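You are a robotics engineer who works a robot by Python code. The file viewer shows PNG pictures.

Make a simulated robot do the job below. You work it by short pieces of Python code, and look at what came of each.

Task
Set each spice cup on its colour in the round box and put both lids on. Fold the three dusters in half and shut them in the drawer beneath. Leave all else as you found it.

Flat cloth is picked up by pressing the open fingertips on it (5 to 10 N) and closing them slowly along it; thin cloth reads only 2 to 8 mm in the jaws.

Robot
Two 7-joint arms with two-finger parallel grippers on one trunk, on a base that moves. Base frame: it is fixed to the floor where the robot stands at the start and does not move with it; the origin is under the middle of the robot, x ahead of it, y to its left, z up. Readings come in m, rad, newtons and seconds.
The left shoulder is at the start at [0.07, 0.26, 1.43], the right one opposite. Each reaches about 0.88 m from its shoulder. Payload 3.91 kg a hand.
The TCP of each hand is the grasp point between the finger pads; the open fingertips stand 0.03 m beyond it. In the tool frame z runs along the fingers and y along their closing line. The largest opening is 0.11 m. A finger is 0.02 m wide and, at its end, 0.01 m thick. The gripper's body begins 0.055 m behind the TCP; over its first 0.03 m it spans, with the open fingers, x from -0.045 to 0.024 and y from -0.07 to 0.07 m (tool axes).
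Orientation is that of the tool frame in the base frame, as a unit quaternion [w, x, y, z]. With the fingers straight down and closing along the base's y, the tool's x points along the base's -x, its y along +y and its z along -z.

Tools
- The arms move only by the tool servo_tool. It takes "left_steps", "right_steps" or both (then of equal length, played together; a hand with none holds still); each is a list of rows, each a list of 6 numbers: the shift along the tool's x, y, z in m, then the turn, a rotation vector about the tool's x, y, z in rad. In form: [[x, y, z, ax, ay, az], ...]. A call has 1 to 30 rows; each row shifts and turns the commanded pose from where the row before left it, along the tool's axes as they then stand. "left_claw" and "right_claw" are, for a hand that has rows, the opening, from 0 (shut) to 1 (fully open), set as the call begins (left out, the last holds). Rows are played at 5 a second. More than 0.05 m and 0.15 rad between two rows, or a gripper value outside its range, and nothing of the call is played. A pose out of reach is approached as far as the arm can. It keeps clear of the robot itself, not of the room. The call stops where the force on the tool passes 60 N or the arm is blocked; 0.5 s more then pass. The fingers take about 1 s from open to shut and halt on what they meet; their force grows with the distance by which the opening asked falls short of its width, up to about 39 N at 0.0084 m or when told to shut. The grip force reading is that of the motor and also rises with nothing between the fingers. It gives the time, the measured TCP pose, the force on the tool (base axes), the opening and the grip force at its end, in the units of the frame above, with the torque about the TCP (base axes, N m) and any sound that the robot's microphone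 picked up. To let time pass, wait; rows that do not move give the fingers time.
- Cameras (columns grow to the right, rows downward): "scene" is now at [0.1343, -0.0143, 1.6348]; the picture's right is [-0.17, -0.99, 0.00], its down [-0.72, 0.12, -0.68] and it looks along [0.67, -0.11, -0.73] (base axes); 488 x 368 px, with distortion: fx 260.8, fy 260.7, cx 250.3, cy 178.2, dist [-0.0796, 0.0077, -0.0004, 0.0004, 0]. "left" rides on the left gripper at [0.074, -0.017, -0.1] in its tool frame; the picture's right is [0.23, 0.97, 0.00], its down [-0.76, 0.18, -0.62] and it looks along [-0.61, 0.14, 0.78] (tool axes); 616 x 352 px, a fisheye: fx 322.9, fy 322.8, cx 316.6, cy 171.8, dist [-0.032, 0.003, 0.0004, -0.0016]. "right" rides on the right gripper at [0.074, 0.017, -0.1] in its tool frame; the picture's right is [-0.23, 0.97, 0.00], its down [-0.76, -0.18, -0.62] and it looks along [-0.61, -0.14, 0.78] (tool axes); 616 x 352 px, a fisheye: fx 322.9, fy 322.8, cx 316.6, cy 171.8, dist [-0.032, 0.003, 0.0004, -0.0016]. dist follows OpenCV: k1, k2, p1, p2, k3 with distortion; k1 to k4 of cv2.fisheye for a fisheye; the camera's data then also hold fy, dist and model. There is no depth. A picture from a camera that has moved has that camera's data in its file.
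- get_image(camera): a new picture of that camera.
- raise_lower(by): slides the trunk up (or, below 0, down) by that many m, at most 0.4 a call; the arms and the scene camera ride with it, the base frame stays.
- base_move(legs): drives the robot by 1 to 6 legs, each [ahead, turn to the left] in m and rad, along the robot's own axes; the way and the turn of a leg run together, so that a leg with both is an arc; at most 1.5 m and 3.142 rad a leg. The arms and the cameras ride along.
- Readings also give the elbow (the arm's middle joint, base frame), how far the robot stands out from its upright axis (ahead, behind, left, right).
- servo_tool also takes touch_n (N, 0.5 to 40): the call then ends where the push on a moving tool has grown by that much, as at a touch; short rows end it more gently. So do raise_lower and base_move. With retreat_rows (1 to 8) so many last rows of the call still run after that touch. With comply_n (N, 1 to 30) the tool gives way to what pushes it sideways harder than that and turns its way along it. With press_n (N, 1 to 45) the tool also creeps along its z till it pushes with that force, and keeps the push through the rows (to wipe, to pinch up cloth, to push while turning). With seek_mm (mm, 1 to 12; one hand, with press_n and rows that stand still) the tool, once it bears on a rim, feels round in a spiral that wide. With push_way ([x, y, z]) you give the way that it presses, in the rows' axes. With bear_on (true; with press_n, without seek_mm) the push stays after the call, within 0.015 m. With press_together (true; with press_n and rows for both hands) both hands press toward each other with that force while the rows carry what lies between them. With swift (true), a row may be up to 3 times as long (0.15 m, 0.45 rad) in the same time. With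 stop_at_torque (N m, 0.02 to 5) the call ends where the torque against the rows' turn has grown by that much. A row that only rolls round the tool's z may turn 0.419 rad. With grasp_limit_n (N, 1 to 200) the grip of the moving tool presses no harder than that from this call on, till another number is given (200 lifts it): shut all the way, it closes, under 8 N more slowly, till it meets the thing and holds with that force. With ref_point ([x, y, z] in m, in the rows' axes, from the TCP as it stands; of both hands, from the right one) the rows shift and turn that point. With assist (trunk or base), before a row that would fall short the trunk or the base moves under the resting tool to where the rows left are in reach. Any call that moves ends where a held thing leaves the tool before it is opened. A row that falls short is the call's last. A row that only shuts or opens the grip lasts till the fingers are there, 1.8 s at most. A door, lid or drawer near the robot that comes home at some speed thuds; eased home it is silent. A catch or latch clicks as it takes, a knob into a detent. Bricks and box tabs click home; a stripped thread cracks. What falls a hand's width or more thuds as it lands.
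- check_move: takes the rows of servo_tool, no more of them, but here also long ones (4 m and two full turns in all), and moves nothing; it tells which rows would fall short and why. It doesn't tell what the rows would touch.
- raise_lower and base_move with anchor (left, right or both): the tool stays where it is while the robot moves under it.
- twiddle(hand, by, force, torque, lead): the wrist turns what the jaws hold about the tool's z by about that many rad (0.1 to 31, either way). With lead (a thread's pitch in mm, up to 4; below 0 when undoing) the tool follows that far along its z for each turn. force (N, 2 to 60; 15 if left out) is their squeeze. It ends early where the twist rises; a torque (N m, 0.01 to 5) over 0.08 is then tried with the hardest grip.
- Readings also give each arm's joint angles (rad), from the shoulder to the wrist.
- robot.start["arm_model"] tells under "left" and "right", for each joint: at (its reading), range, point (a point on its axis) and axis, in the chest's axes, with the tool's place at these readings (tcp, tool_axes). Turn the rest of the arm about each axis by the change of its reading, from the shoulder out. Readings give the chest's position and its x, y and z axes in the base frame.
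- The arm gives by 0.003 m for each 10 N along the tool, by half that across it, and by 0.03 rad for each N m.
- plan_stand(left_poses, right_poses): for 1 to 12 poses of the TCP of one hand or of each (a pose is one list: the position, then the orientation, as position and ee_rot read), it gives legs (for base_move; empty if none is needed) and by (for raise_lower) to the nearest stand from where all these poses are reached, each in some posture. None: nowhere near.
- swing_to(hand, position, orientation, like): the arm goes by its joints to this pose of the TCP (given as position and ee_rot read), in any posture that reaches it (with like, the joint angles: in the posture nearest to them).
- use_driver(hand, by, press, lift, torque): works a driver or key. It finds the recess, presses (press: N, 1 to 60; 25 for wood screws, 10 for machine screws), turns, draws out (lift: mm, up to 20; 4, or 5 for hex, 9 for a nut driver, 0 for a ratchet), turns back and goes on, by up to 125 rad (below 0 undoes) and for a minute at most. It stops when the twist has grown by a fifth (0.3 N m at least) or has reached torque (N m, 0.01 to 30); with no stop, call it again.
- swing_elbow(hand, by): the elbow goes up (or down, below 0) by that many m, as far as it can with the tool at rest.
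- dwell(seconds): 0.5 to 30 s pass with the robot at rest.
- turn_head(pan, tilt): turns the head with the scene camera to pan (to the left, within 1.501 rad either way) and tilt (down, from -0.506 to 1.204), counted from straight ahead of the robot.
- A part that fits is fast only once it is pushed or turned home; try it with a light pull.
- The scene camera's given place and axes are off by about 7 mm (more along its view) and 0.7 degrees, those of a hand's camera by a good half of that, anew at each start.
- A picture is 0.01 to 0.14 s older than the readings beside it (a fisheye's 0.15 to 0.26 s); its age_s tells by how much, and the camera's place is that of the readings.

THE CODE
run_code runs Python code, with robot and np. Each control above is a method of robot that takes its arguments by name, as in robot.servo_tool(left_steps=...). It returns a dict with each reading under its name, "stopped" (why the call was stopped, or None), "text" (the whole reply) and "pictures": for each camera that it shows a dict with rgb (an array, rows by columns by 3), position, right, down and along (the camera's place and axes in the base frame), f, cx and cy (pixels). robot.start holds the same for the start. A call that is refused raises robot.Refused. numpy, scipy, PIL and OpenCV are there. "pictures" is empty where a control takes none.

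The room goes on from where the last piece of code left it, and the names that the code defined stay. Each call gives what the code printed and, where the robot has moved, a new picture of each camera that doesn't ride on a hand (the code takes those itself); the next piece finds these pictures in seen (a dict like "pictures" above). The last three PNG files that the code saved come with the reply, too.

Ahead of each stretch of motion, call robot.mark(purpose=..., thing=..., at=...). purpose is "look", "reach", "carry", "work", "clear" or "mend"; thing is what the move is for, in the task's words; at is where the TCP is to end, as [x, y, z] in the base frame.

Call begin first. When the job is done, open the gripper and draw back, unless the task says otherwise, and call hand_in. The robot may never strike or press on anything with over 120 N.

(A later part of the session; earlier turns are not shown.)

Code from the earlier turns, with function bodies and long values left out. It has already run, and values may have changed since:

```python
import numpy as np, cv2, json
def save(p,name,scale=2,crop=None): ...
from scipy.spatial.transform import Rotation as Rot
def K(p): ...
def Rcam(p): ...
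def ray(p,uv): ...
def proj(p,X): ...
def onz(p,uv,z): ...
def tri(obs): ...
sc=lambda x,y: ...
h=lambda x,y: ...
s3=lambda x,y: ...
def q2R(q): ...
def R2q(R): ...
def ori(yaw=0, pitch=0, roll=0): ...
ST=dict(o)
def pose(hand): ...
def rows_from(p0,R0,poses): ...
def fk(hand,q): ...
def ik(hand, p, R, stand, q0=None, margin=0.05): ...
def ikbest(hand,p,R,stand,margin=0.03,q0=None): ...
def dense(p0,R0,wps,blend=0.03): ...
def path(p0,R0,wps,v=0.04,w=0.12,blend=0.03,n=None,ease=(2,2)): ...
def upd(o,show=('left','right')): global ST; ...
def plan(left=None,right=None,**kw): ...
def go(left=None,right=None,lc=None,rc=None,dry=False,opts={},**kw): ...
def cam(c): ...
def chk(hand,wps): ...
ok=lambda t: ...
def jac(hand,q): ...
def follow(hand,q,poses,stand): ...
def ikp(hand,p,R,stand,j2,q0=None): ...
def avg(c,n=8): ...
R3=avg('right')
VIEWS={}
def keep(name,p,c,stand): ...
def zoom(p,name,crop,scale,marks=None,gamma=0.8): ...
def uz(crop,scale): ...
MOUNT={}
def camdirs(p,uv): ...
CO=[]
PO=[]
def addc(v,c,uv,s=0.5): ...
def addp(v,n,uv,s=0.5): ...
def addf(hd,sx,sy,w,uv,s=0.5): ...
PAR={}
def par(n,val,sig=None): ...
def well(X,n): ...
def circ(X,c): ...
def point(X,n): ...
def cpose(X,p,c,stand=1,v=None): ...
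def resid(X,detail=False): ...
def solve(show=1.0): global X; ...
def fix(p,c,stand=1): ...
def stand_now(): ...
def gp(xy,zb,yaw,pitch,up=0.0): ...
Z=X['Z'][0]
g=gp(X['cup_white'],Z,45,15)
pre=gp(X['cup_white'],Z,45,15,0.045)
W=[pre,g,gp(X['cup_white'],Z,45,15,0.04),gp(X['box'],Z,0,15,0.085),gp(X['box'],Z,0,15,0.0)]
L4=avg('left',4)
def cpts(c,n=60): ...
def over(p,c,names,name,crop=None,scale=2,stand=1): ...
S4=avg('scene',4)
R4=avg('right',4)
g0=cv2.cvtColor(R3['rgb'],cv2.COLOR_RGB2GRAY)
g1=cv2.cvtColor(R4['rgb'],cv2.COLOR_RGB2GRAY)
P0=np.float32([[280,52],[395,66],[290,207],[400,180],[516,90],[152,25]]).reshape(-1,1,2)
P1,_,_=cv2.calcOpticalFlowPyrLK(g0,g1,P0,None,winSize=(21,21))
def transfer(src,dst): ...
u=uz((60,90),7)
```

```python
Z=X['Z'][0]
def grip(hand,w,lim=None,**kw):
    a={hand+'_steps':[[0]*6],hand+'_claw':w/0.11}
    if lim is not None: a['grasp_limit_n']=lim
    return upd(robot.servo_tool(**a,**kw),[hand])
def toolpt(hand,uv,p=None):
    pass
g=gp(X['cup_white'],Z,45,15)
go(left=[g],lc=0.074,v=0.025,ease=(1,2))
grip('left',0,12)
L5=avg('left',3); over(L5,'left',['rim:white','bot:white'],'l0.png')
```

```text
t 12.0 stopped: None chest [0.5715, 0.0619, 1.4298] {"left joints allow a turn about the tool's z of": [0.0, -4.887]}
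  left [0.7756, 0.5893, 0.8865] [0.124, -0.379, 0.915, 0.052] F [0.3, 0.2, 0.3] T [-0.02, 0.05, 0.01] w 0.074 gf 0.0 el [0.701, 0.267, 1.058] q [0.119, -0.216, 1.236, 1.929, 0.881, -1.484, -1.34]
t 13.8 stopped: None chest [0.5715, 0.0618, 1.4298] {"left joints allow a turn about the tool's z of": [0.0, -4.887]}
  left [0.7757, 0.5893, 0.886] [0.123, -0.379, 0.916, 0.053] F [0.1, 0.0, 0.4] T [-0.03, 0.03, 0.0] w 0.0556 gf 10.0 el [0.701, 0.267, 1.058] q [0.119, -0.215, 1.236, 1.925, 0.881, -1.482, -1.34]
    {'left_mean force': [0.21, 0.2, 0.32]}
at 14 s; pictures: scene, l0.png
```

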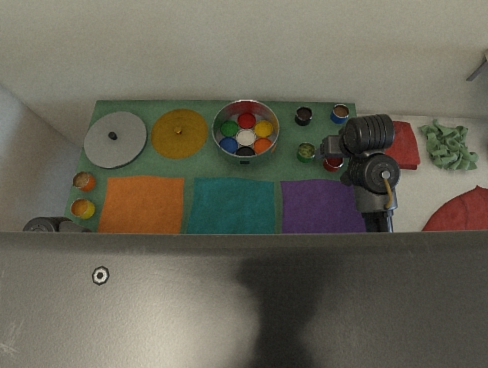

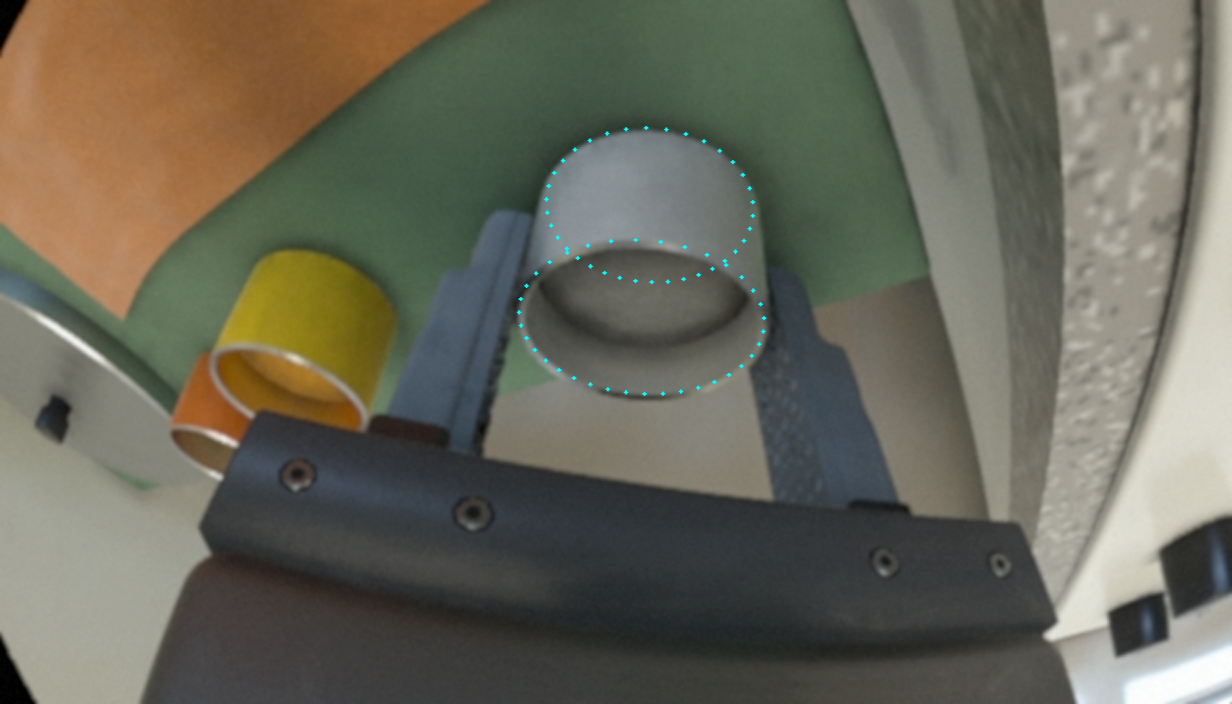

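```python
HELD={}
def took(hand,xy,zb):
    p,R=pose(hand); b=R.inv().apply(np.r_[xy,zb]-p)
    yt=R.apply([0,1,0]); d=(np.r_[xy,zb+0.033]-p)@yt
    b=R.inv().apply(np.r_[xy,zb]-d*yt*[1,1,0]-p)
    yaw=np.degrees(np.arctan2(yt[1],yt[0]))-90
    HELD[hand]=dict(b=b,R=R,yaw=(yaw+180)%360-180); print('held',b,HELD[hand]['yaw'],'side shift',round(d,4))
def cp(hand,xy,zb,yaw,*bl):
    H=HELD[hand]; R=Rot.from_euler('z',yaw-H['yaw'],degrees=True)*H['R']
    return (np.r_[xy,zb]-R.apply(H['b']),R,*bl)
took('left',X['cup_white'],Z)
c0=X['cup_white']; B=X['box']
W=[cp('left',c0,Z+0.05,45),cp('left',c0*0.4+B*0.6,Z+0.088,15,0.08),cp('left',B,Z+0.085,-5)]
print(robot.check_move(left_steps=rows_from(*pose('left'),path(*pose('left'),W+[cp('left',B,Z,-5)],n=30)))['text'])
go(left=W,dry=True)
```

```text
held [ 0.0085 -0.0001  0.0467] 44.98505962319217 side shift -0.0002
every row is in reach
19 rows; every row is in reach
at 14 s; pictures: scene
```

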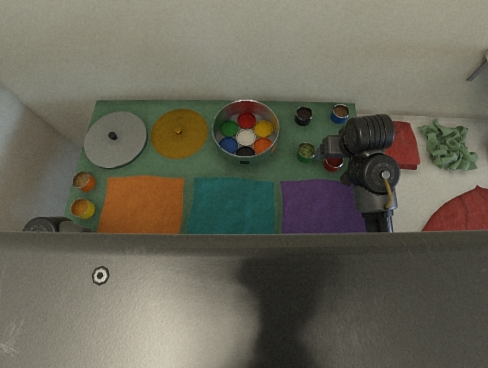

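```python
robot.mark(purpose="carry",thing="white spice cup",at=[float(v) for v in cp('left',B,Z+0.002,-5)[0]])
go(left=W,ease=(3,3))
L6=avg('left',4); keep('L6',L6,'left',1)
WELLS=['well:'+n for n in ('white','red','green','blue','black','orange','yellow')]
over(L6,'left',WELLS+['boxrim'],'l0.png'); zoom(L6,'l1.png',(130,0,530,260),3.5)
```

```text
t 18.2 stopped: None chest [0.5719, 0.0614, 1.4296] {"left joints allow a turn about the tool's z of": [6.109, -1.571]}
  left [1.1244, 0.0668, 0.9725] [0.134, 0.042, 0.99, -0.005] F [0.0, 0.1, -0.5] T [-0.01, 0.01, 0.01] w 0.0556 gf 10.3 el [0.826, 0.251, 1.102] q [0.433, -0.126, -0.6, 1.415, 0.077, -1.614, 0.476]
at 18 s; pictures: scene, l0.png, l1.png
```

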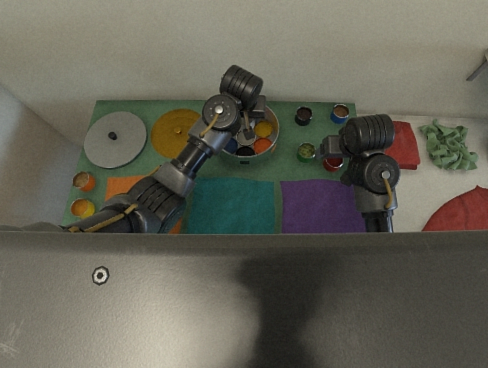

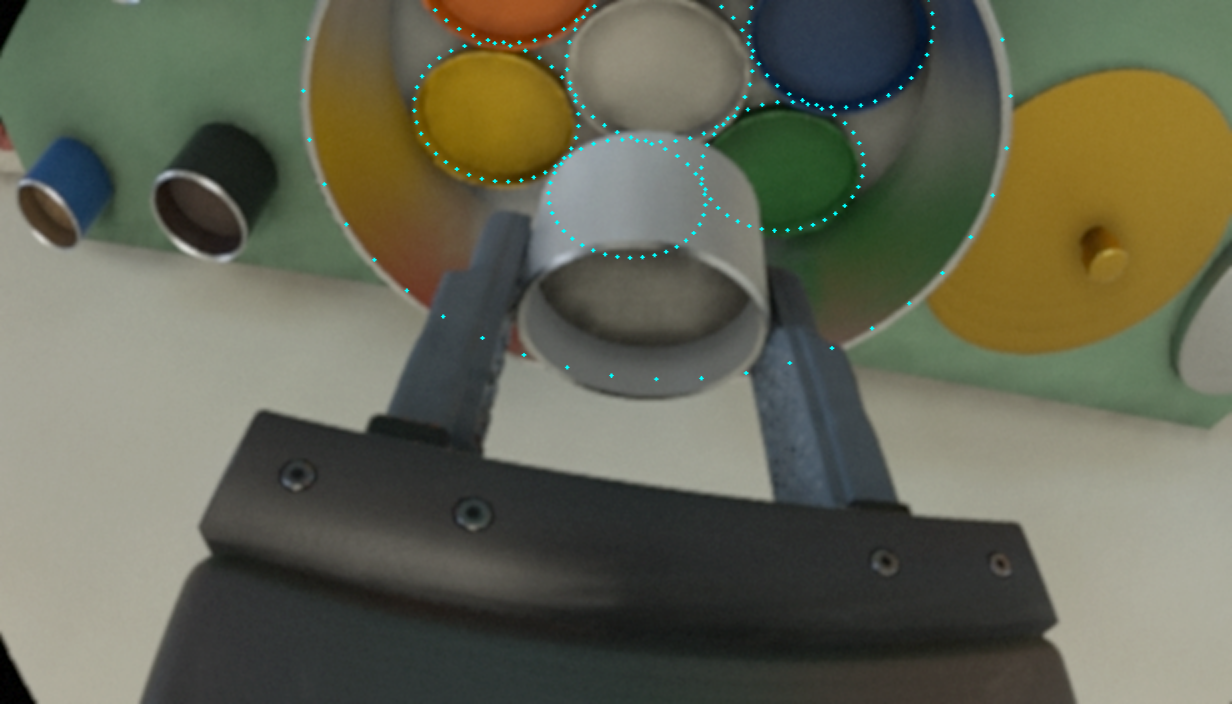

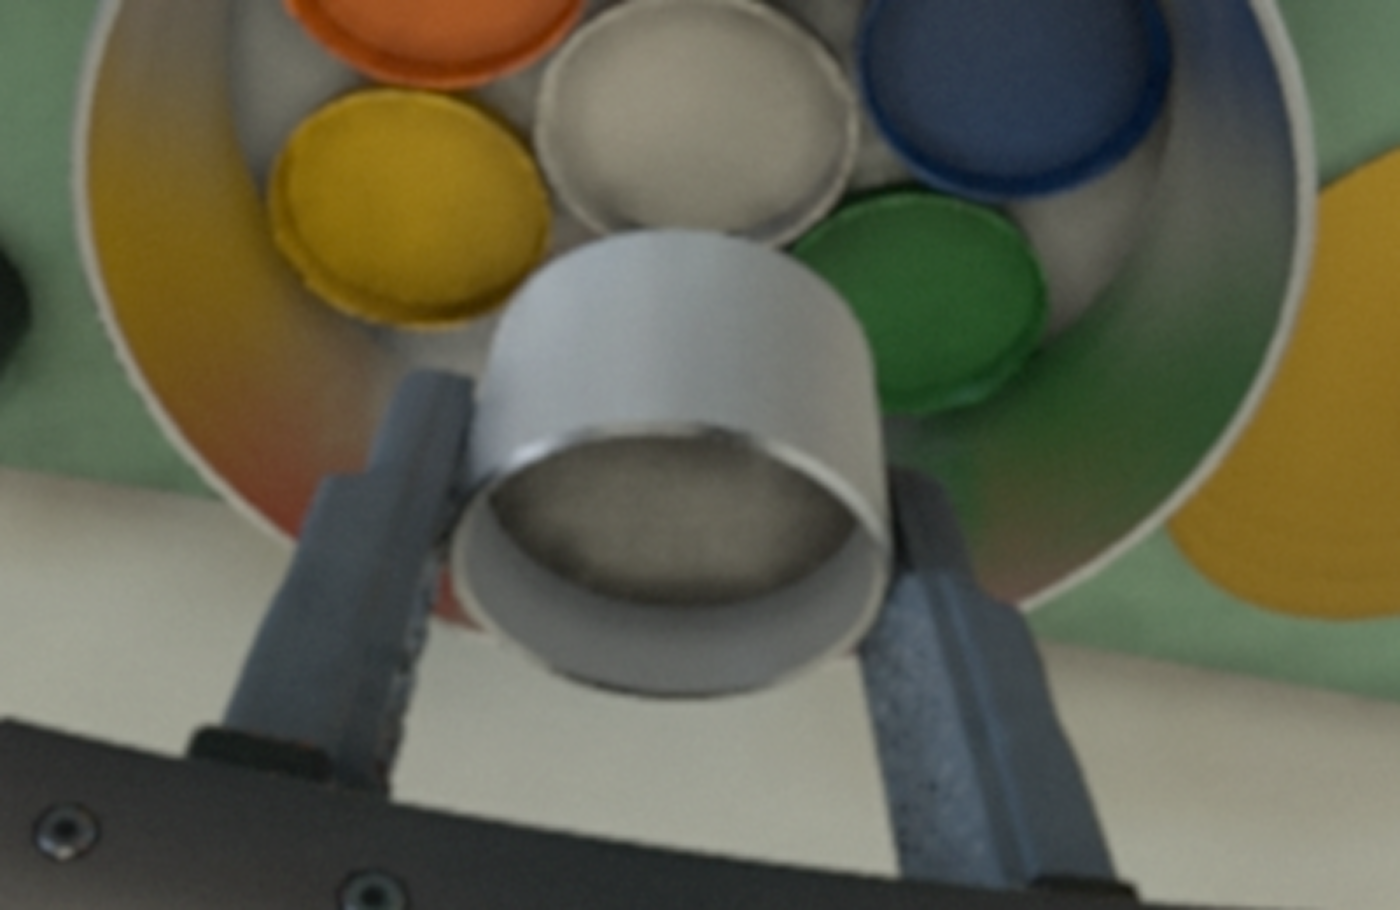

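```python
u=uz((130,0),3.5)
addc('L6','well:white',u((535,120),(560,50),(620,8),(790,15),(845,75),(860,135),(835,205),(560,200)),.7)
addc('L6','well:yellow',u((268,200),(300,125),(400,88),(490,115),(550,205),(530,270),(430,330),(320,295)),.7)
addc('L6','well:blue',u((858,60),(885,140),(960,190),(1030,198),(1120,160),(1173,60)),.7)
addc('L6','well:green',u((900,188),(820,222),(1000,212),(1048,295),(1010,380),(920,415)),.7)
addc('L6','well:orange',u((287,10),(350,68),(440,90),(530,62),(583,10)),.7)
addc('L6','boxrim',u((103,15),(80,160),(100,290),(160,420),(270,530),(1265,10),(1308,200),(1270,370),(1170,510),(1040,600)))
addp('L6','knobI',h(1107,265),1); addp('L6','T_BL',h(1211,428),1)
u=uz((0,0),2)
addc('L6','rim:black',u((155,195),(175,173),(215,187),(246,232),(218,258),(170,235)),.8)
addc('L6','rim:blue',u((19,192),(32,180),(62,200),(80,232),(65,246),(32,225)),.8)
addc('L6','lidI',u((1135,70),(1060,85),(1215,100),(1025,352),(950,327),(1130,322)),.8)
par('v_L6',np.zeros(6),[0.0007]*3+[0.002]*3)
solve(1.7); print(X['v_L6'])
```

```text
m_scene [-0.0009 -0.0105  0.0056 -0.0042 -0.0027  0.003 ] +- [2.2 2.3 1.4 2.5 2.3 1.4]
m_left [-0.0009 -0.0057 -0.0065  0.002  -0.005  -0.0056] +- [0.3 0.5 1.6 2.2 1.8 1.5]
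m_right [ 0.001  -0.0041  0.0049  0.0001 -0.0036 -0.0014] +- [0.4 0.5 1.4 1.9 2.2 1.7]
stand0 [-0.0025  0.0013  0.0009] +- [1.9 2.4 2.1]
Z [0.8384] +- [1.5]
cupH [0.0378] +- [0.3]
cupR [0.0269] +- [0.1]
cupRb [0.0268] +- [0.3]
boxH [0.0703] +- [0.5]
boxR [0.1027] +- [0.3]
box [1.1304 0.0662] +- [1.5 0.6]
wellH [0.0093] +- [0.5]
wellR [0.0326] +- [0.1]
wellD [0.0663] +- [0.3]
wellA [-0.045] +- [3.]
lidI [1.1587 0.2928] +- [1.6 0.9]
lidIR [0.0981] +- [0.4]
lidIH [0.0025] +- [0.7]
knobIH [0.0215] +- [0.8]
lidO [1.1418 0.5102] +- [1.7 1.4]
lidOR [0.1091] +- [0.6]
lidOH [0.0111] +- [0.9]
knobOH [0.0344] +- [1.]
fing [0.0096 0.0299 0.0003] +- [0.2 0.5 0.4]
cup_white [0.7789 0.5923] +- [1.  1.4]
cup_yellow [0.8941 0.5692] +- [1.2 1.3]
cup_orange [0.9835 0.5839] +- [1.4 1.4]
cup_black [ 1.2009 -0.1301] +- [1.7 0.7]
cup_blue [ 1.2085 -0.2568] +- [1.8 1. ]
cup_green [ 1.0621 -0.1238] +- [1.4 0.6]
cup_red [ 1.0292 -0.2067] +- [1.3 0.7]
  res L3 lidOb [ 1.1  0.8 -0.5  0.2 -1.4 -1.9]
  res L6 well:yellow [ 0.3 -0.2  0.2  0.4 -0.9 -3.1  0.4  0.8]
  res L6 rim:blue [-0.1  1.7  0.7 -0.  -2.4 -0.7]
  res L6 lidI [-0.1  0.2  1.5 -0.8 -1.  -2.3]
[-0.001  -0.     -0.0001 -0.0001  0.0002  0.0005]
at 18 s; pictures: none, as the robot has not moved
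```

```python
Zg=Z; B=X['box']+[0.0006,0]
def cupz(hand):
    p,R=pose(hand); return p+R.apply(HELD[hand]['b'])
def lower(hand,xy,yaw,z1=0.016,z2=-0.001):
    go(**{hand:[cp(hand,xy,Zg+z1,yaw)]},v=0.03,ease=(1,2))
    go(**{hand:[cp(hand,xy,Zg+z2,yaw)]},v=0.003,ease=(0,1),opts=dict(touch_n=2.5))
    c=cupz(hand); print('cup bottom',c[:2]-xy,'above table',round(c[2]-Zg,4))
lower('left',B,-5)
L7=avg('left',3); over(L7,'left',WELLS+['boxrim'],'l0.png')
```

```text
t 19.5 stopped: None chest [0.5718, 0.0617, 1.4296] {"left joints allow a turn about the tool's z of": [5.934, -0.175]}
  left [1.1261, 0.0666, 0.902] [0.133, 0.047, 0.99, -0.005] F [0.0, -0.3, -0.7] T [0.03, 0.02, 0.03] w 0.0556 gf 10.0 el [0.82, 0.247, 1.099] q [0.417, -0.136, -0.6, 1.203, 0.072, -1.393, 0.475]
t 21.3 stopped: stopped in row 7 (left hand): the force on the tool changed by as much as was asked; the commanded pose now lies on the row's line, as far along as the tool got chest [0.5716, 0.0616, 1.4296] {"left joints allow a turn about the tool's z of": [5.934, -0.175], 'stopped in row 7 (left hand)': "the force on the tool changed by as much as was asked; the commanded pose now lies on the row's line, as far along as the tool got"}
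  left [1.1269, 0.0669, 0.8896] [0.133, 0.042, 0.99, -0.005] F [0.8, -0.6, 0.4] T [0.03, 0.0, 0.01] w 0.0556 gf 10.2 el [0.821, 0.245, 1.1] q [0.419, -0.141, -0.602, 1.155, 0.079, -1.353, 0.48]
cup bottom [0.     0.0003] above table 0.0036
at 21 s; pictures: scene, l0.png
```

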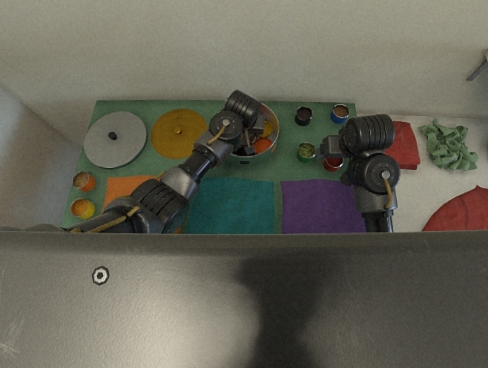

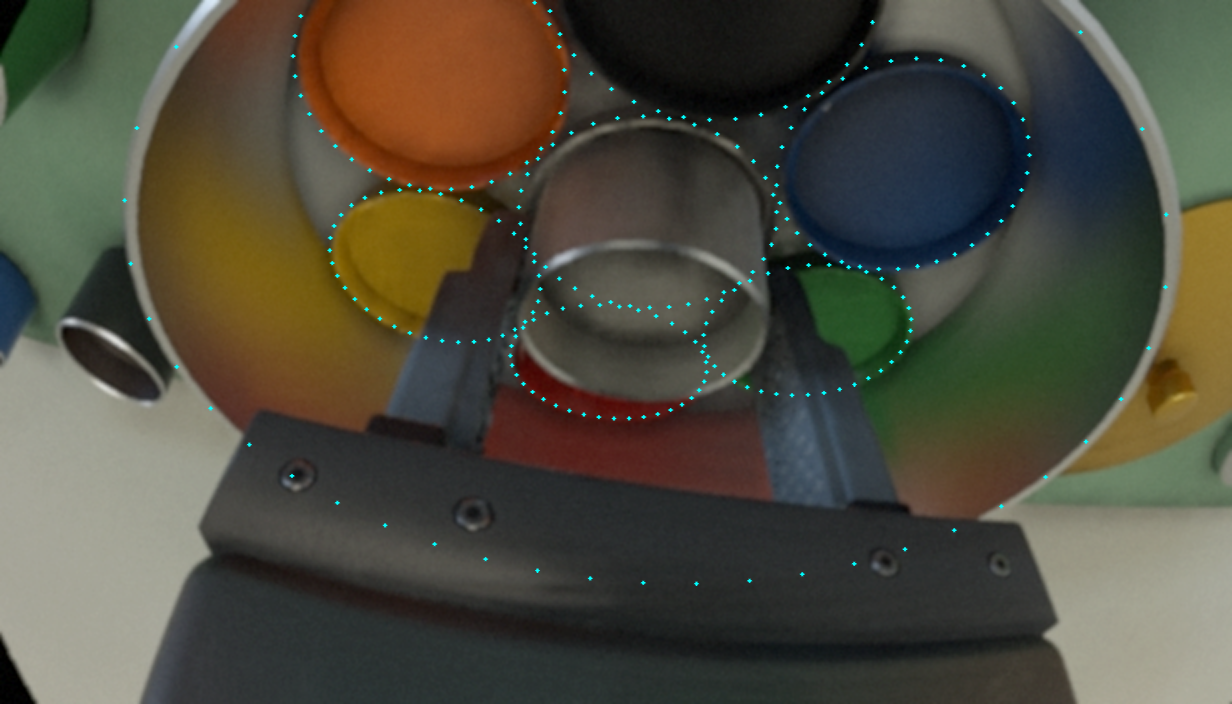

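```python
def trial(hand,src,dst,y0,y1,pitch,ym=None,pre=None):
    src=np.array(src); dst=np.array(dst); ym=(y0+y1)/2 if ym is None else ym
    first=(pre or [])+[gp(src,Z,y0,pitch,0.05),gp(src,Z,y0,pitch)]
    W=[gp(src,Z,y0,pitch,0.05),gp((src+dst)/2,Z,ym,pitch,0.085),gp(dst,Z,y1,pitch,0.085),gp(dst,Z,y1,pitch,0.003)]
    ps=path(*first[-1],W,n=30-len(first),ease=(0,0),blend=0.01)
    t=robot.check_move(**{hand+'_steps':rows_from(*pose(hand),first+ps)})['text']
    return t
def manifold(hand,p,R):
    out=[]
    for j2 in (-0.35,-0.2,-0.1,0,0.15,0.3):
        q,e,er,el=ikp(hand,p,R,stand_now(),j2,ST[hand+'_joint angles']); out.append(np.round(q,2).tolist()+[round(e,4),round(er,3)])
    return out
up=[cp('left',B,Z+0.09,-5)]
wo=well(X,'orange')
for y0,y1,pi,ym in ((60,65,0,None),(40,65,5,None),(60,65,-5,None),(0,-115,8,-40),(0,-115,0,-40),(20,50,5,None)):
    print('orange',y0,y1,pi,trial('left',X['cup_orange'],wo,y0,y1,pi,ym,up)[:230])
for y1,pi in ((65,0),(-115,8)):
    for m in manifold('left',*gp(wo,Z,y1,pi,0.003)): print('   ',y1,pi,m)
```

```text
orange 60 65 0 left hand would fall short: row 25, 26, 27, 28, 29, 30 (row 25: the arm would meet the robot's body; short by 0.007 m and 0.0 rad; another posture of the arm reaches the last pose; with assist the robot looks for a place from whic
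orange 40 65 5 left hand would fall short: row 25, 26, 27, 28, 29, 30 (row 25: the arm would meet the robot's body; short by 0.003 m and 0.0 rad; another posture of the arm reaches the last pose; with assist the robot looks for a place from whic
orange 60 65 -5 left hand would fall short: row 12, 13, 14, 15, 16, 17, 23, 25, 26, 27, 28, 29, 30 (row 12: joint 6 at its end (1 is at the shoulder); short by 0.007 m and 0.0 rad; another posture of the arm reaches the last pose; with assist the
orange 0 -115 8 every row is in reach
orange 0 -115 0 every row is in reach
orange 20 50 5 left hand would fall short: row 13, 14, 15, 16, 17, 18, 19, 20, 21, 22, 23, 24, 25, 26, 27, 28, 29, 30 (row 13: joint 5, 7 at its end (1 is at the shoulder); short by 0.005 m and 0.0 rad; another posture of the arm reaches the las
    65 0 [0.51, -0.35, -0.51, 0.88, 0.31, -1.48, 1.46, np.float64(0.0), np.float64(0.0)]
    65 0 [0.74, -0.25, -0.65, 0.63, -0.94, -1.23, 2.71, np.float64(0.0), np.float64(0.0)]
    65 0 [0.76, -0.25, -0.68, 0.61, -0.97, -1.2, 2.75, np.float64(0.0), np.float64(0.0)]
    65 0 [0.77, -0.25, -0.69, 0.6, -0.97, -1.19, 2.76, np.float64(0.0), np.float64(0.0)]
    65 0 [0.77, -0.25, -0.69, 0.6, -0.98, -1.19, 2.77, np.float64(0.0), np.float64(0.0)]
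    65 0 [0.77, -0.25, -0.69, 0.6, -0.98, -1.19, 2.77, np.float64(0.0), np.float64(0.0)]
    -115 8 [0.49, -0.35, -0.31, 0.92, 0.03, -1.49, -1.57, np.float64(0.0), np.float64(0.0)]
    -115 8 [0.82, -0.21, -0.72, 0.53, -1.08, -0.97, -0.31, np.float64(0.0), np.float64(0.0)]
    -115 8 [0.84, -0.21, -0.76, 0.52, -1.1, -0.93, -0.28, np.float64(0.0), np.float64(0.0)]
    -115 8 [0.84, -0.21, -0.77, 0.52, -1.1, -0.93, -0.27, np.float64(0.0), np.float64(0.0)]
    -115 8 [0.84, -0.21, -0.77, 0.52, -1.1, -0.93, -0.27, np.float64(0.0), np.float64(0.0)]
    -115 8 [0.84, -0.21, -0.77, 0.52, -1.1, -0.93, -0.27, np.float64(0.0), np.float64(0.0)]
at 21 s; pictures: scene
```

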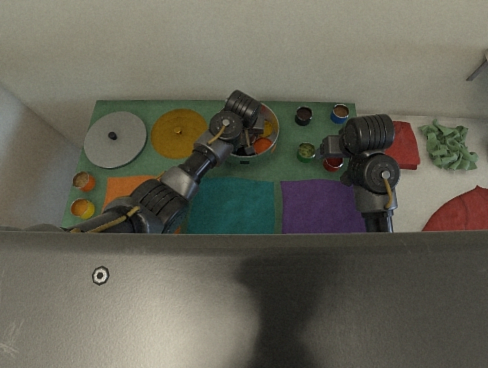

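```python
PL={'black':('right',10,-2.6,5,None),'blue':('right',20,107.4,8,45),'green':('right',20,47.4,15,None),'red':('right',0,-2.6,11,None),'yellow':('left',10,-52.6,15,None),'orange':('left',0,-112.6,8,-40)}
for n,(hd,y0,y1,pi,ym) in PL.items():
    if hd=='left': print(n,trial(hd,X['cup_'+n],well(X,n),y0,y1,pi,ym,up)[:230])
    else:
        src=X['cup_'+n]; dst=well(X,n); ym=(y0+y1)/2 if ym is None else ym
        first=[gp(src,Z,y0,pi,0.05),gp(src,Z,y0,pi)]
        W=[gp(src,Z,y0,pi,0.07),gp((src+dst)/2,Z,ym,pi,0.085),gp(dst,Z,y1,pi,0.085),gp(dst,Z,y1,pi,0.003)]
        ps=first+path(*first[-1],W,n=28,ease=(0,0),blend=0.01)
        lr=rows_from(*pose('left'),up+[gp(X['cup_orange'],Z,0,8,0.05)])+[[0]*6]*28
        print(n,robot.check_move(right_steps=rows_from(*pose('right'),ps),left_steps=lr)['text'][:230])
    print('    src',ik(hd,*gp(X['cup_'+n],Z,y0,pi),stand_now(),ST[hd+'_joint angles'],0.01)[:3]); print('    dst',ik(hd,*gp(well(X,n),Z,y1,pi),stand_now(),ST[hd+'_joint angles'],0.01)[:3])
```

```text
black right hand would fall short: row 23, 24, 25, 26, 27, 28, 29, 30 (row 23: the arm would meet the robot's body; short by 0.014 m and 0.017 rad; the last pose is in reach with the trunk moved by -0.25 m; with assist the robot looks f
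    src (array([ 0.6251, -0.0764, -0.1187,  0.8273, -0.0636, -1.3689,  0.0062]), np.float64(1.4598402870721032e-06), np.float64(1.871188882541587e-05))
    dst (array([ 0.3606, -0.2179, -0.6408,  1.1857,  0.189 , -1.5341,  0.5049]), np.float64(6.202494169134492e-07), np.float64(1.4126987048538076e-05))
blue right hand would fall short: row 15, 17, 18, 19, 20, 21, 22, 23, 24, 25, 26, 27, 28, 29, 30 (row 15: the arm would meet the robot's body; short by 0.009 m and 0.052 rad; the last pose is in reach with the trunk moved by -0.3 m; wi
    src (array([ 0.6254,  0.0711,  0.1193,  0.8221, -0.2287, -1.3229, -0.2861]), np.float64(1.4475451331214038e-06), np.float64(2.046097889936295e-05))
    dst (array([ 0.6164, -0.3395, -0.3745,  0.697 , -0.4411, -1.344 , -0.9675]), np.float64(1.977595943400077e-06), np.float64(3.1416436826136324e-05))
green right hand would fall short: row 14, 15, 16, 17, 18, 19, 20, 21, 22, 23, 24, 25, 26, 27, 28, 29, 30 (row 14: the arm would meet the robot's body; short by 0.015 m and 0.035 rad; the last pose is in reach with the trunk moved by -0
    src (array([ 0.0964, -0.0613, -0.0808,  1.6082, -0.1917, -1.4563, -0.0995]), np.float64(2.757981203044804e-07), np.float64(6.629517314597743e-06))
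    dst (array([ 0.6463, -0.3504, -0.3702,  0.6295, -0.1154, -1.103 , -0.2429]), np.float64(2.54021030191249e-06), np.float64(2.7394628577294397e-05))
red every row is in reach
    src (array([ 0.0327, -0.0051,  0.0129,  1.7032, -0.0548, -1.544 ,  0.0183]), np.float64(2.136692950460735e-07), np.float64(5.044818572812672e-06))
    dst (array([ 0.7651, -0.3542, -0.4225,  0.4327,  0.1026, -1.0947,  0.4732]), np.float64(4.962714906783423e-06), np.float64(6.669455539757031e-05))
yellow every row is in reach
    src (array([ 0.1791, -0.1932,  1.2706,  1.8176, -0.2882, -1.561 , -0.7964]), np.float64(1.3589361962634372e-06), np.float64(6.80403027355849e-05))
    dst (array([ 0.6263, -0.2354, -0.4222,  0.7497, -0.4164, -1.1347, -0.009 ]), np.float64(5.238855602864498e-07), np.float64(1.3294203971821369e-05))
orange every row is in reach
    src (array([ 0.1968,  0.0549,  0.9151,  1.532 , -0.3603, -1.6103, -0.5332]), np.float64(8.138739451455474e-07), np.float64(3.589824340714615e-05))
    dst (array([ 0.6928, -0.2278, -0.4708,  0.6648, -0.9277, -1.2261, -0.5369]), np.float64(4.2304778440457213e-07), np.float64(2.0850024049911146e-05))
at 21 s; pictures: scene
```

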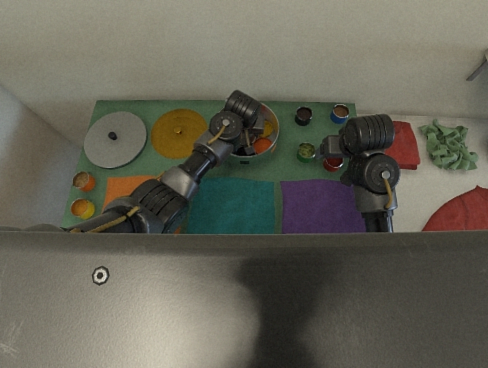

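```python
def release(hand,w=0.066):
    p,R=pose(hand); grip(hand,w)
robot.mark(purpose="clear",thing="white spice cup",at=[1.12,0.067,0.97])
release('left',0.068)
p,R=pose('left')
go(left=[(p+[0,0,0.075],R)],v=0.035,ease=(1,0),dry=True)
co=X['cup_orange']
W=[(p+[0,0,0.08],R,0.025),gp([1.03,0.40],Z,0,10,0.075),gp(co,Z,0,8,0.045)]
go(left=W,dry=True)
robot.mark(purpose="reach",thing="orange spice cup",at=[float(v) for v in gp(co,Z,0,8)[0]])
go(left=W,lc=0.074,v=0.048)
L8=avg('left',4); keep('L8',L8,'left',1); over(L8,'left',['rim:orange','bot:orange','lidOb','lidI'],'l0.png')
R8=avg('right',3); over(R8,'right',WELLS+['boxrim',(np.r_[B,Z+0.041],0.0269)],'r0.png',(460,0,616,220),4)
```

```text
t 21.9 stopped: None chest [0.5717, 0.0616, 1.4296] {"left joints allow a turn about the tool's z of": [5.934, -0.175]}
  left [1.127, 0.067, 0.8894] [0.133, 0.041, 0.99, -0.005] F [0.3, 0.1, 0.2] T [0.0, 0.06, 0.01] w 0.0676 gf 0.0 el [0.821, 0.245, 1.1] q [0.419, -0.141, -0.602, 1.155, 0.079, -1.351, 0.48]
    {'left_mean force': [0.18, 0.08, 0.47]}
3 rows; every row is in reach
18 rows; every row is in reach
t 27.7 stopped: None chest [0.5715, 0.062, 1.4289] {"left joints allow a turn about the tool's z of": [5.061, -1.222]}
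  left [0.9806, 0.5839, 0.9336] [0.071, 0.001, 0.997, 0.003] F [0.4, 0.2, -0.2] T [0.0, 0.04, 0.0] w 0.0736 gf 0.0 el [0.771, 0.666, 1.334] q [0.874, 1.248, -1.529, 1.635, -0.817, -0.293, 1.862]
at 28 s; pictures: scene, l0.png, r0.png
```

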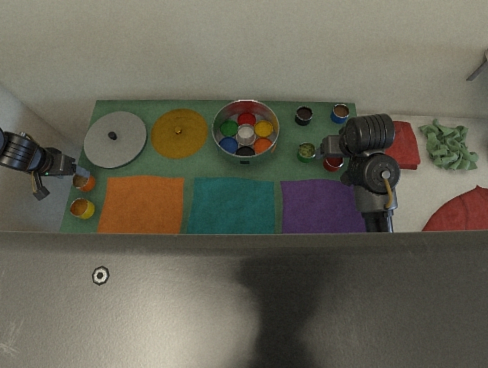

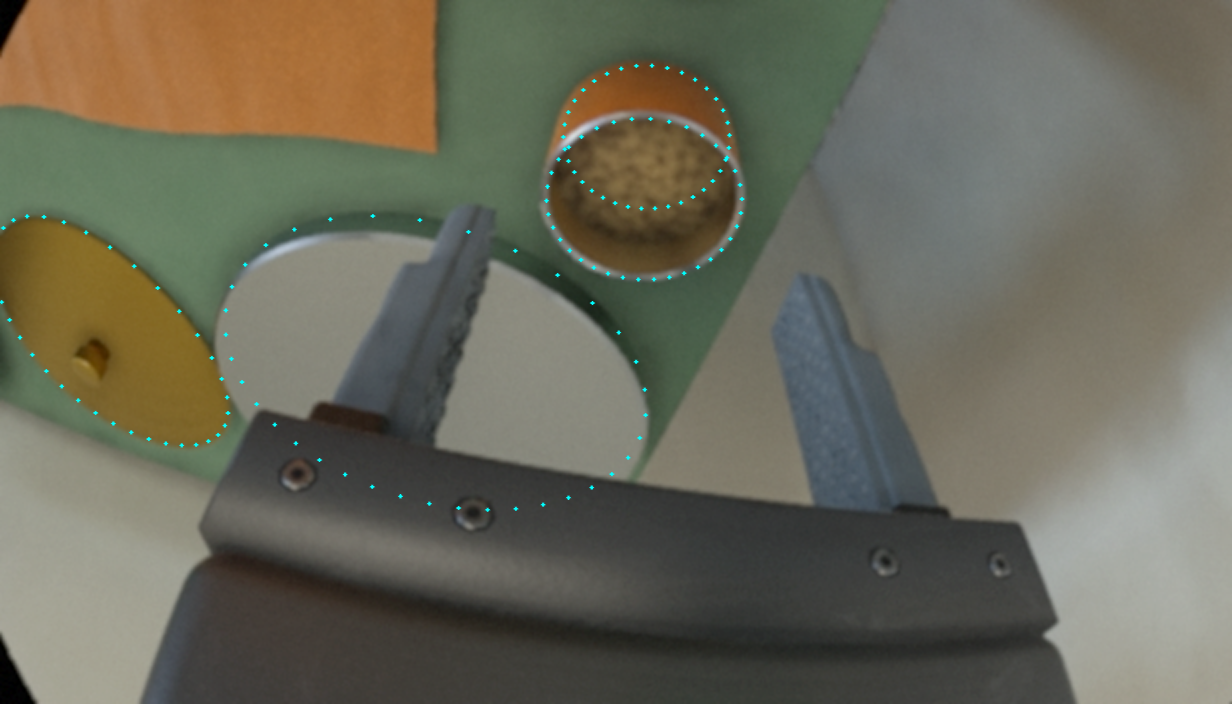

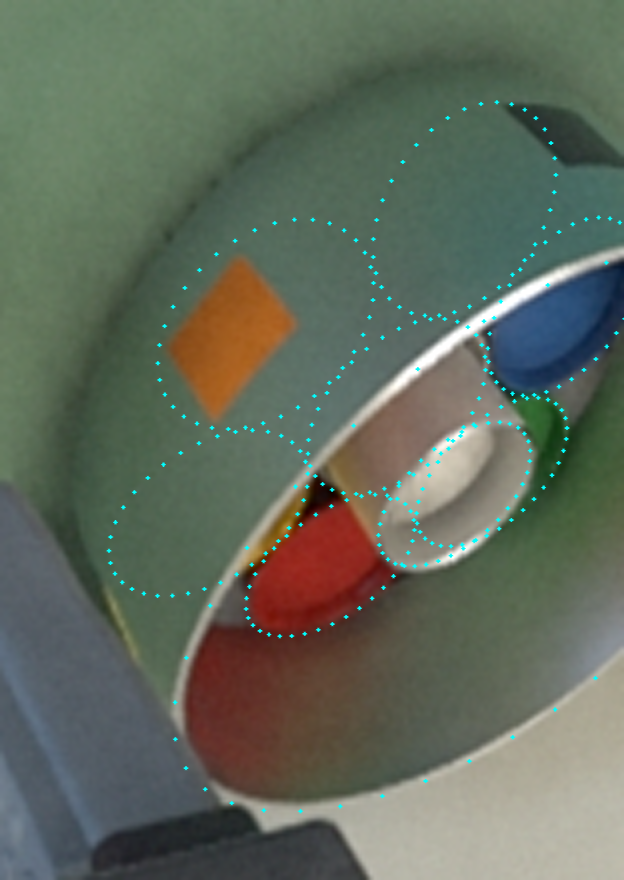

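```python
for n,(hd,y0,y1,pi,ym) in PL.items():
    print(n,trial(hd,X['cup_'+n],well(X,n),y0,y1,pi,ym)[:260])
```

```text
black right hand would fall short: row 22, 24, 25, 26, 27, 28, 29, 30 (row 22: the arm would meet the robot's body; short by 0.007 m and 0.0 rad; another posture of the arm reaches the last pose; with assist the robot looks for a place from which the rows are in rea
blue right hand would fall short: row 15, 16, 17, 18, 19, 20, 21, 22, 23, 24, 25, 26, 27, 28, 29, 30 (row 15: the arm would meet the robot's body; short by 0.013 m and 0.07 rad; another posture of the arm reaches the last pose; with assist the robot looks for a pla
green right hand would fall short: row 14, 15, 16, 17, 18, 19, 20, 21, 22, 23, 24, 25, 26, 27, 28, 29, 30 (row 14: the arm would meet the robot's body; short by 0.014 m and 0.017 rad; another posture of the arm reaches the last pose; with assist the robot looks for 
red every row is in reach
yellow every row is in reach
orange every row is in reach
at 28 s; pictures: scene
```

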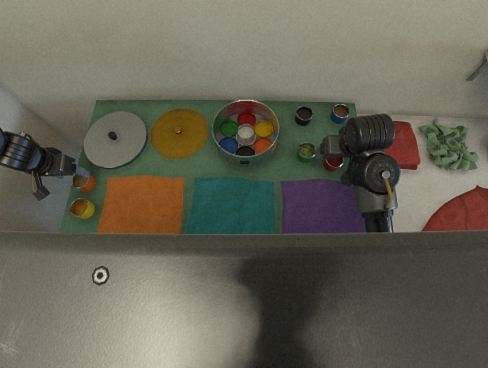

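```python
import re,itertools
def brief(t):
    if ok(t): return 'OK'
    m=re.search(r'row ([\d, ]+) \(row \d+: ([^;]*); short by ([\d.]+)',t); rs=m.group(1).split(', ')
    return f"{rs[0]}-{rs[-1]} {m.group(2)[:22]} {m.group(3)}"
for y0,y1,pi,ym in ((0,-2.6,12,0),(20,5,12,None),(-20,-2.6,12,-20),(30,-2.6,8,30),(0,5,8,0)):
    print('black',y0,y1,pi,ym,brief(trial('right',X['cup_black'],well(X,'black'),y0,y1,pi,ym)))
for y0,y1,pi,ym in ((20,107,8,20),(60,107,8,90),(0,107,12,0),(0,-72,0,-30),(-40,-72,-5,-60),(60,107,15,90)):
    print('blue',y0,y1,pi,ym,brief(trial('right',X['cup_blue'],well(X,'blue'),y0,y1,pi,ym)))
for y0,y1,pi,ym in ((0,47,15,0),(47,47,15,47),(0,47,15,20),(-20,47,15,0),(20,47,20,20)):
    print('green',y0,y1,pi,ym,brief(trial('right',X['cup_green'],well(X,'green'),y0,y1,pi,ym)))
for n,y1,pi in (('black',-2.6,12),('blue',107,8),('green',47,15)):
    for m in manifold('right',*gp(well(X,n),Z,y1,pi,0.003))[:4]: print('   ',n,m)
```

```text
black 0 -2.6 12 0 OK
black 20 5 12 None 25-30 the arm would meet the 0.003
black -20 -2.6 12 -20 OK
black 30 -2.6 8 30 24-30 the arm would meet the 0.009
black 0 5 8 0 24-30 the arm would meet the 0.012
blue 20 107 8 20 15-30 the arm would meet the 0.009
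blue 60 107 8 90 1-30 the arm would meet the 0.216
blue 0 107 12 0 15-15 the arm would meet the 0.009
blue 0 -72 0 -30 20-30 the arm would meet the 0.016
blue -40 -72 -5 -60 19-30 the arm would meet the 0.008
blue 60 107 15 90 16-16 the arm would meet the 0.018
green 0 47 15 0 OK
green 47 47 15 47 1-30 the arm would meet the 0.008
green 0 47 15 20 16-30 the arm would meet the 0.014
green -20 47 15 0 OK
green 20 47 20 20 OK
    black [0.31, -0.35, -0.65, 1.13, 1.02, -1.32, -0.28, np.float64(0.0), np.float64(0.0)]
    black [0.33, -0.2, -0.78, 1.24, 0.55, -1.45, 0.27, np.float64(0.0), np.float64(0.0)]
    black [0.39, -0.11, -0.72, 1.27, -0.35, -1.47, 1.1, np.float64(0.0), np.float64(0.0)]
    black [0.78, -0.05, -1.21, 1.07, -1.19, -1.01, 2.3, np.float64(0.0), np.float64(0.0)]
    blue [0.59, -0.35, -0.36, 0.74, -0.36, -1.38, -1.05, np.float64(0.0), np.float64(0.0)]
    blue [0.78, -0.3, -0.57, 0.49, -0.85, -1.11, -0.48, np.float64(0.0), np.float64(0.0)]
    blue [0.78, -0.3, -0.57, 0.49, -0.85, -1.11, -0.48, np.float64(0.0), np.float64(0.0)]
    blue [0.78, -0.3, -0.58, 0.49, -0.85, -1.11, -0.47, np.float64(0.0), np.float64(0.0)]
    green [0.98, -0.35, -1.12, 0.18, -0.77, -0.5, 0.79, np.float64(0.0), np.float64(0.0)]
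    green [0.81, -0.27, -0.7, 0.48, -0.61, -0.9, 0.43, np.float64(0.0), np.float64(0.0)]
    green [0.81, -0.27, -0.71, 0.48, -0.62, -0.89, 0.44, np.float64(0.0), np.float64(0.0)]
    green [0.81, -0.27, -0.71, 0.48, -0.62, -0.89, 0.44, np.float64(0.0), np.float64(0.0)]
at 28 s; pictures: scene
```

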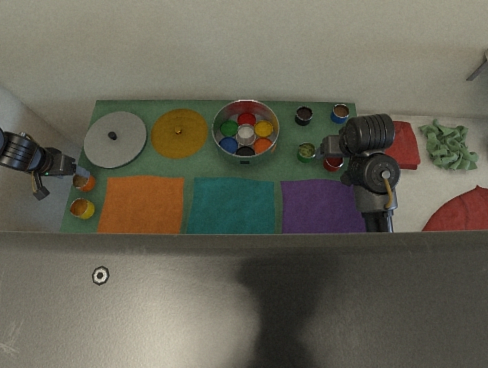

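```python
def toolplane(hand,p,uv,axis,val):
    t,R=MOUNT[hand]; m=X['m_'+hand]; t=t+R@m[:3]; R=R@Rot.from_rotvec(m[3:]).as_matrix()
    d=camdirs(p,uv)@R.T; return t+d*((val-t[axis])/d[:,axis])[:,None]
print(toolplane('left',L8,[h(493,209),h(460,208),h(428,262),h(405,265),h(337,400),h(432,400)],0,0.0096)+[0,0.0368,0])
def gp(xy,zb,yaw,pitch,up=0.0,off=0.0,hg=0.028):
    R=ori(yaw,pitch); a=np.radians(yaw)
    return (np.r_[np.array(xy)+off*np.array([np.cos(a),np.sin(a)]),zb+hg+up]-0.02*R.apply([0,0,1]),R)
cb=X['cup_black']
robot.mark(purpose="reach",thing="black spice cup",at=[float(v) for v in gp(cb,Z,0,12,0,0.003)[0]])
go(right=[gp(cb+[-0.04,-0.005],Z,0,12,0.07),gp(cb,Z,0,12,0.04,0.003)],rc=0.074)
R9=avg('right',4); keep('R9',R9,'right',1); over(R9,'right',['rim:black','bot:black','rim:blue','boxrim'],'r0.png')
```

```text
[[ 0.0096 -0.001   0.0298]
 [ 0.0096 -0.0085  0.0275]
 [ 0.0096 -0.0093  0.0033]
 [ 0.0096 -0.0134  0.0008]
 [ 0.0096 -0.0133 -0.0377]
 [ 0.0096  0.0011 -0.0335]]
t 29.7 stopped: None chest [0.5719, 0.062, 1.4289] {"right joints allow a turn about the tool's z of": [1.92, -5.76]}
  right [1.1993, -0.1298, 0.926] [0.104, 0.001, 0.995, -0.002] F [0.2, 0.3, 0.0] T [-0.05, 0.02, -0.01] w 0.074 gf 0.0 el [0.853, -0.178, 1.118] q [0.529, -0.058, -0.175, 1.121, -0.005, -1.445, 0.166]
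at 30 s; pictures: scene, r0.png
```

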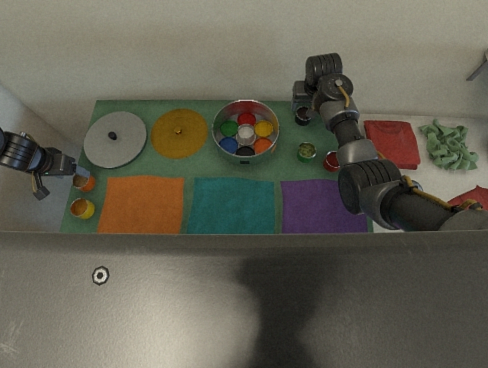

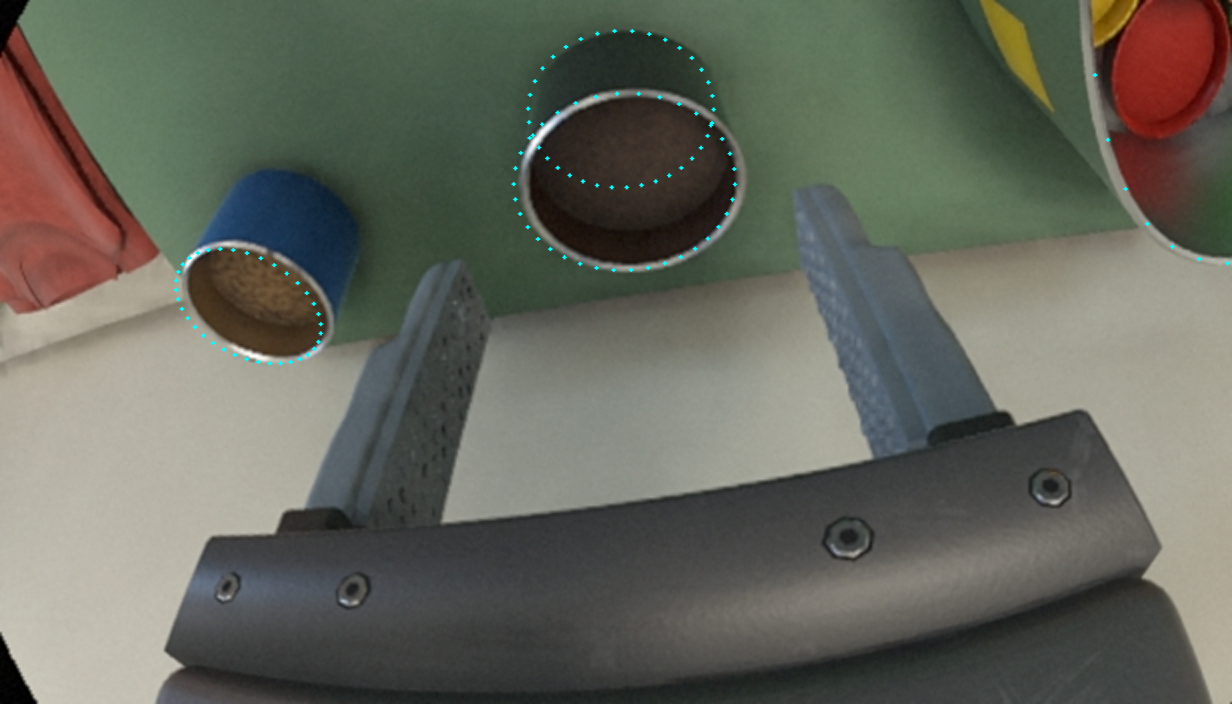

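```python
from scipy.ndimage import map_coordinates, gaussian_filter
def rimfind(p,c,c0,r,rng=0.005,n=72,stand=1,wid=None):
    q=fix(p,c,stand); g=gaussian_filter(p['rgb'].astype(float).min(2),0.5); H,W_=g.shape
    def pts(c1):
        a=np.linspace(0,2*np.pi,n,endpoint=False); e=np.c_[np.cos(a),np.sin(a),0*a]
        P=proj(q,c1+r*e); T_=np.roll(P,-1,0)-np.roll(P,1,0); N=np.c_[T_[:,1],-T_[:,0]]; return P,N/np.linalg.norm(N,axis=1,keepdims=True)
    I=lambda P:map_coordinates(g,[P[...,1],P[...,0]],order=1,cval=np.nan)
    wd=wid or max(2.0,0.0018*323/np.linalg.norm(c0-q['position']))
    def resp(P,N): return np.nan_to_num(I(P)-np.maximum(I(P+wd*N),I(P-wd*N)))
    best=(-1e9,None)
    for dx in np.arange(-rng,rng+1e-6,0.0005):
        for dy in np.arange(-rng,rng+1e-6,0.0005):
            P,N=pts(c0+[dx,dy,0]); s=np.clip(resp(P,N),-5,25).mean()
            if s>best[0]: best=(s,c0+[dx,dy,0])
    P,N=pts(best[1]); ts=np.arange(-2,2.01,0.1)
    Rr=np.stack([np.nan_to_num(I(P+t*N)-0.5*(I(P+(t+wd)*N)+I(P+(t-wd)*N))) for t in ts],1)
    k=Rr.argmax(1); U=P+ts[k][:,None]*N; good=(k>0)&(k<len(ts)-1)&(resp(U,N)>8)
    return U[good],best[1],best[0]
def autorim(v,name,s=0.7,rng=0.005):
    w=VIEWS[v]; c0,r=circ(X,name); U,c1,sc_=rimfind(w['p'],w['cam'],c0,r,rng,n=36 if name!='boxrim' else 72)
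    print(v,name,'shift',np.round((c1-c0)[:2]*1000,1),'score',round(sc_,1),len(U),'points')
    if len(U)>=5: addc(v,name,U,s)
    if 'v_'+v not in PAR: par('v_'+v,np.zeros(6),[0.0007]*3+[0.002]*3)
    return U
U=[autorim('R9','rim:black'),autorim('R9','rim:blue'),autorim('R9','boxrim')]
zoom(R9,'r0.png',(60,0,616,200),2.5,[(u_,(255,0,255)) for u_ in U])
U=[autorim('L8','rim:orange')]; addp('L8','D_oBL',h(437,152),.6); addp('L8','knobI',h(86,370),1)
zoom(L8,'l0.png',(200,0,420,160),4,[(u_,(255,0,255)) for u_ in U])
addc('R9','bot:black',uz((0,0),2)((625,30),(580,40),(680,43)),.7); addc('R9','bot:blue',uz((0,0),2)((280,169),(250,177),(320,183),(350,215)),.7)
addc('L8','bot:orange',uz((0,0),2)((650,61),(600,71),(700,76)),.7)
for o_ in (('left',1,-1,.0736,h(495,209)),('left',1,1,.0736,h(803,272)),('left',-1,1,.0736,h(772,328)),('right',1,-1,.074,h(461,259)),('right',-1,-1,.074,h(492,320)),('right',1,1,.074,h(793,191))): addf(*o_,s=0.8)
solve(2.0); print(X['v_R9'],X['v_L8'])
```

```text
R9 rim:black shift [0. 2.] score 25.0 36 points
R9 rim:blue shift [0. 4.] score 17.9 27 points
R9 boxrim shift [-1. -2.] score 4.1 12 points
L8 rim:orange shift [-1.  -0.5] score 22.3 36 points
m_scene [-0.001  -0.011   0.0061 -0.0047 -0.0029  0.002 ] +- [2.2 2.3 1.3 2.5 2.3 1.3]
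m_left [-0.001  -0.0056 -0.0065  0.0021 -0.0049 -0.0054] +- [0.3 0.5 1.3 2.1 1.7 1.4]
m_right [ 0.0009 -0.0037  0.0042  0.0014 -0.0027 -0.0022] +- [0.3 0.4 1.3 1.8 2.  1.5]
stand0 [-0.002   0.0013  0.0008] +- [1.7 2.4 2.1]
Z [0.8387] +- [1.2]
cupH [0.0376] +- [0.3]
cupR [0.027] +- [0.1]
cupRb [0.027] +- [0.2]
boxH [0.07] +- [0.4]
boxR [0.1027] +- [0.2]
box [1.1305 0.0666] +- [1.1 0.5]
wellH [0.009] +- [0.5]
wellR [0.0326] +- [0.1]
wellD [0.0663] +- [0.2]
wellA [-0.0433] +- [2.9]
lidI [1.1588 0.2932] +- [1.2 0.7]
lidIR [0.0982] +- [0.3]
lidIH [0.002] +- [0.6]
knobIH [0.0209] +- [0.7]
lidO [1.141  0.5102] +- [1.3 1. ]
lidOR [0.109] +- [0.6]
lidOH [0.0111] +- [0.9]
knobOH [0.0342] +- [1.]
fing [0.0096 0.0298 0.0006] +- [0.1 0.5 0.4]
cup_white [0.7786 0.5921] +- [0.9 0.9]
cup_yellow [0.8938 0.569 ] +- [1.  0.8]
cup_orange [0.9829 0.5835] +- [1.1 0.8]
cup_black [ 1.2012 -0.1293] +- [1.2 0.6]
cup_blue [ 1.2086 -0.2558] +- [1.3 0.8]
cup_green [ 1.0625 -0.1233] +- [1.  0.5]
cup_red [ 1.0296 -0.2063] +- [1.  0.6]
  res L3 lidOb [ 1.1  0.8 -0.5  0.1 -1.5 -2. ]
  res L6 well:yellow [ 0.3 -0.1  0.3  0.4 -0.9 -3.1  0.4  0.8]
  res L6 rim:blue [-0.2  1.5  0.6 -0.1 -2.4 -0.8]
  res L6 lidI [-0.1  0.1  1.6 -0.8 -1.  -2.2]
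  res left ('fing', 1, 1, 0.0736) [-2.1  0.3  0.6]
  res left ('fing', -1, 1, 0.0736) [0.1 2.2 0. ]
[-0.0008 -0.0009  0.0021 -0.0004  0.0014 -0.0002] [ 0.0005  0.0005 -0.0004  0.0001 -0.0002 -0.0009]
at 30 s; pictures: r0.png, l0.png
```

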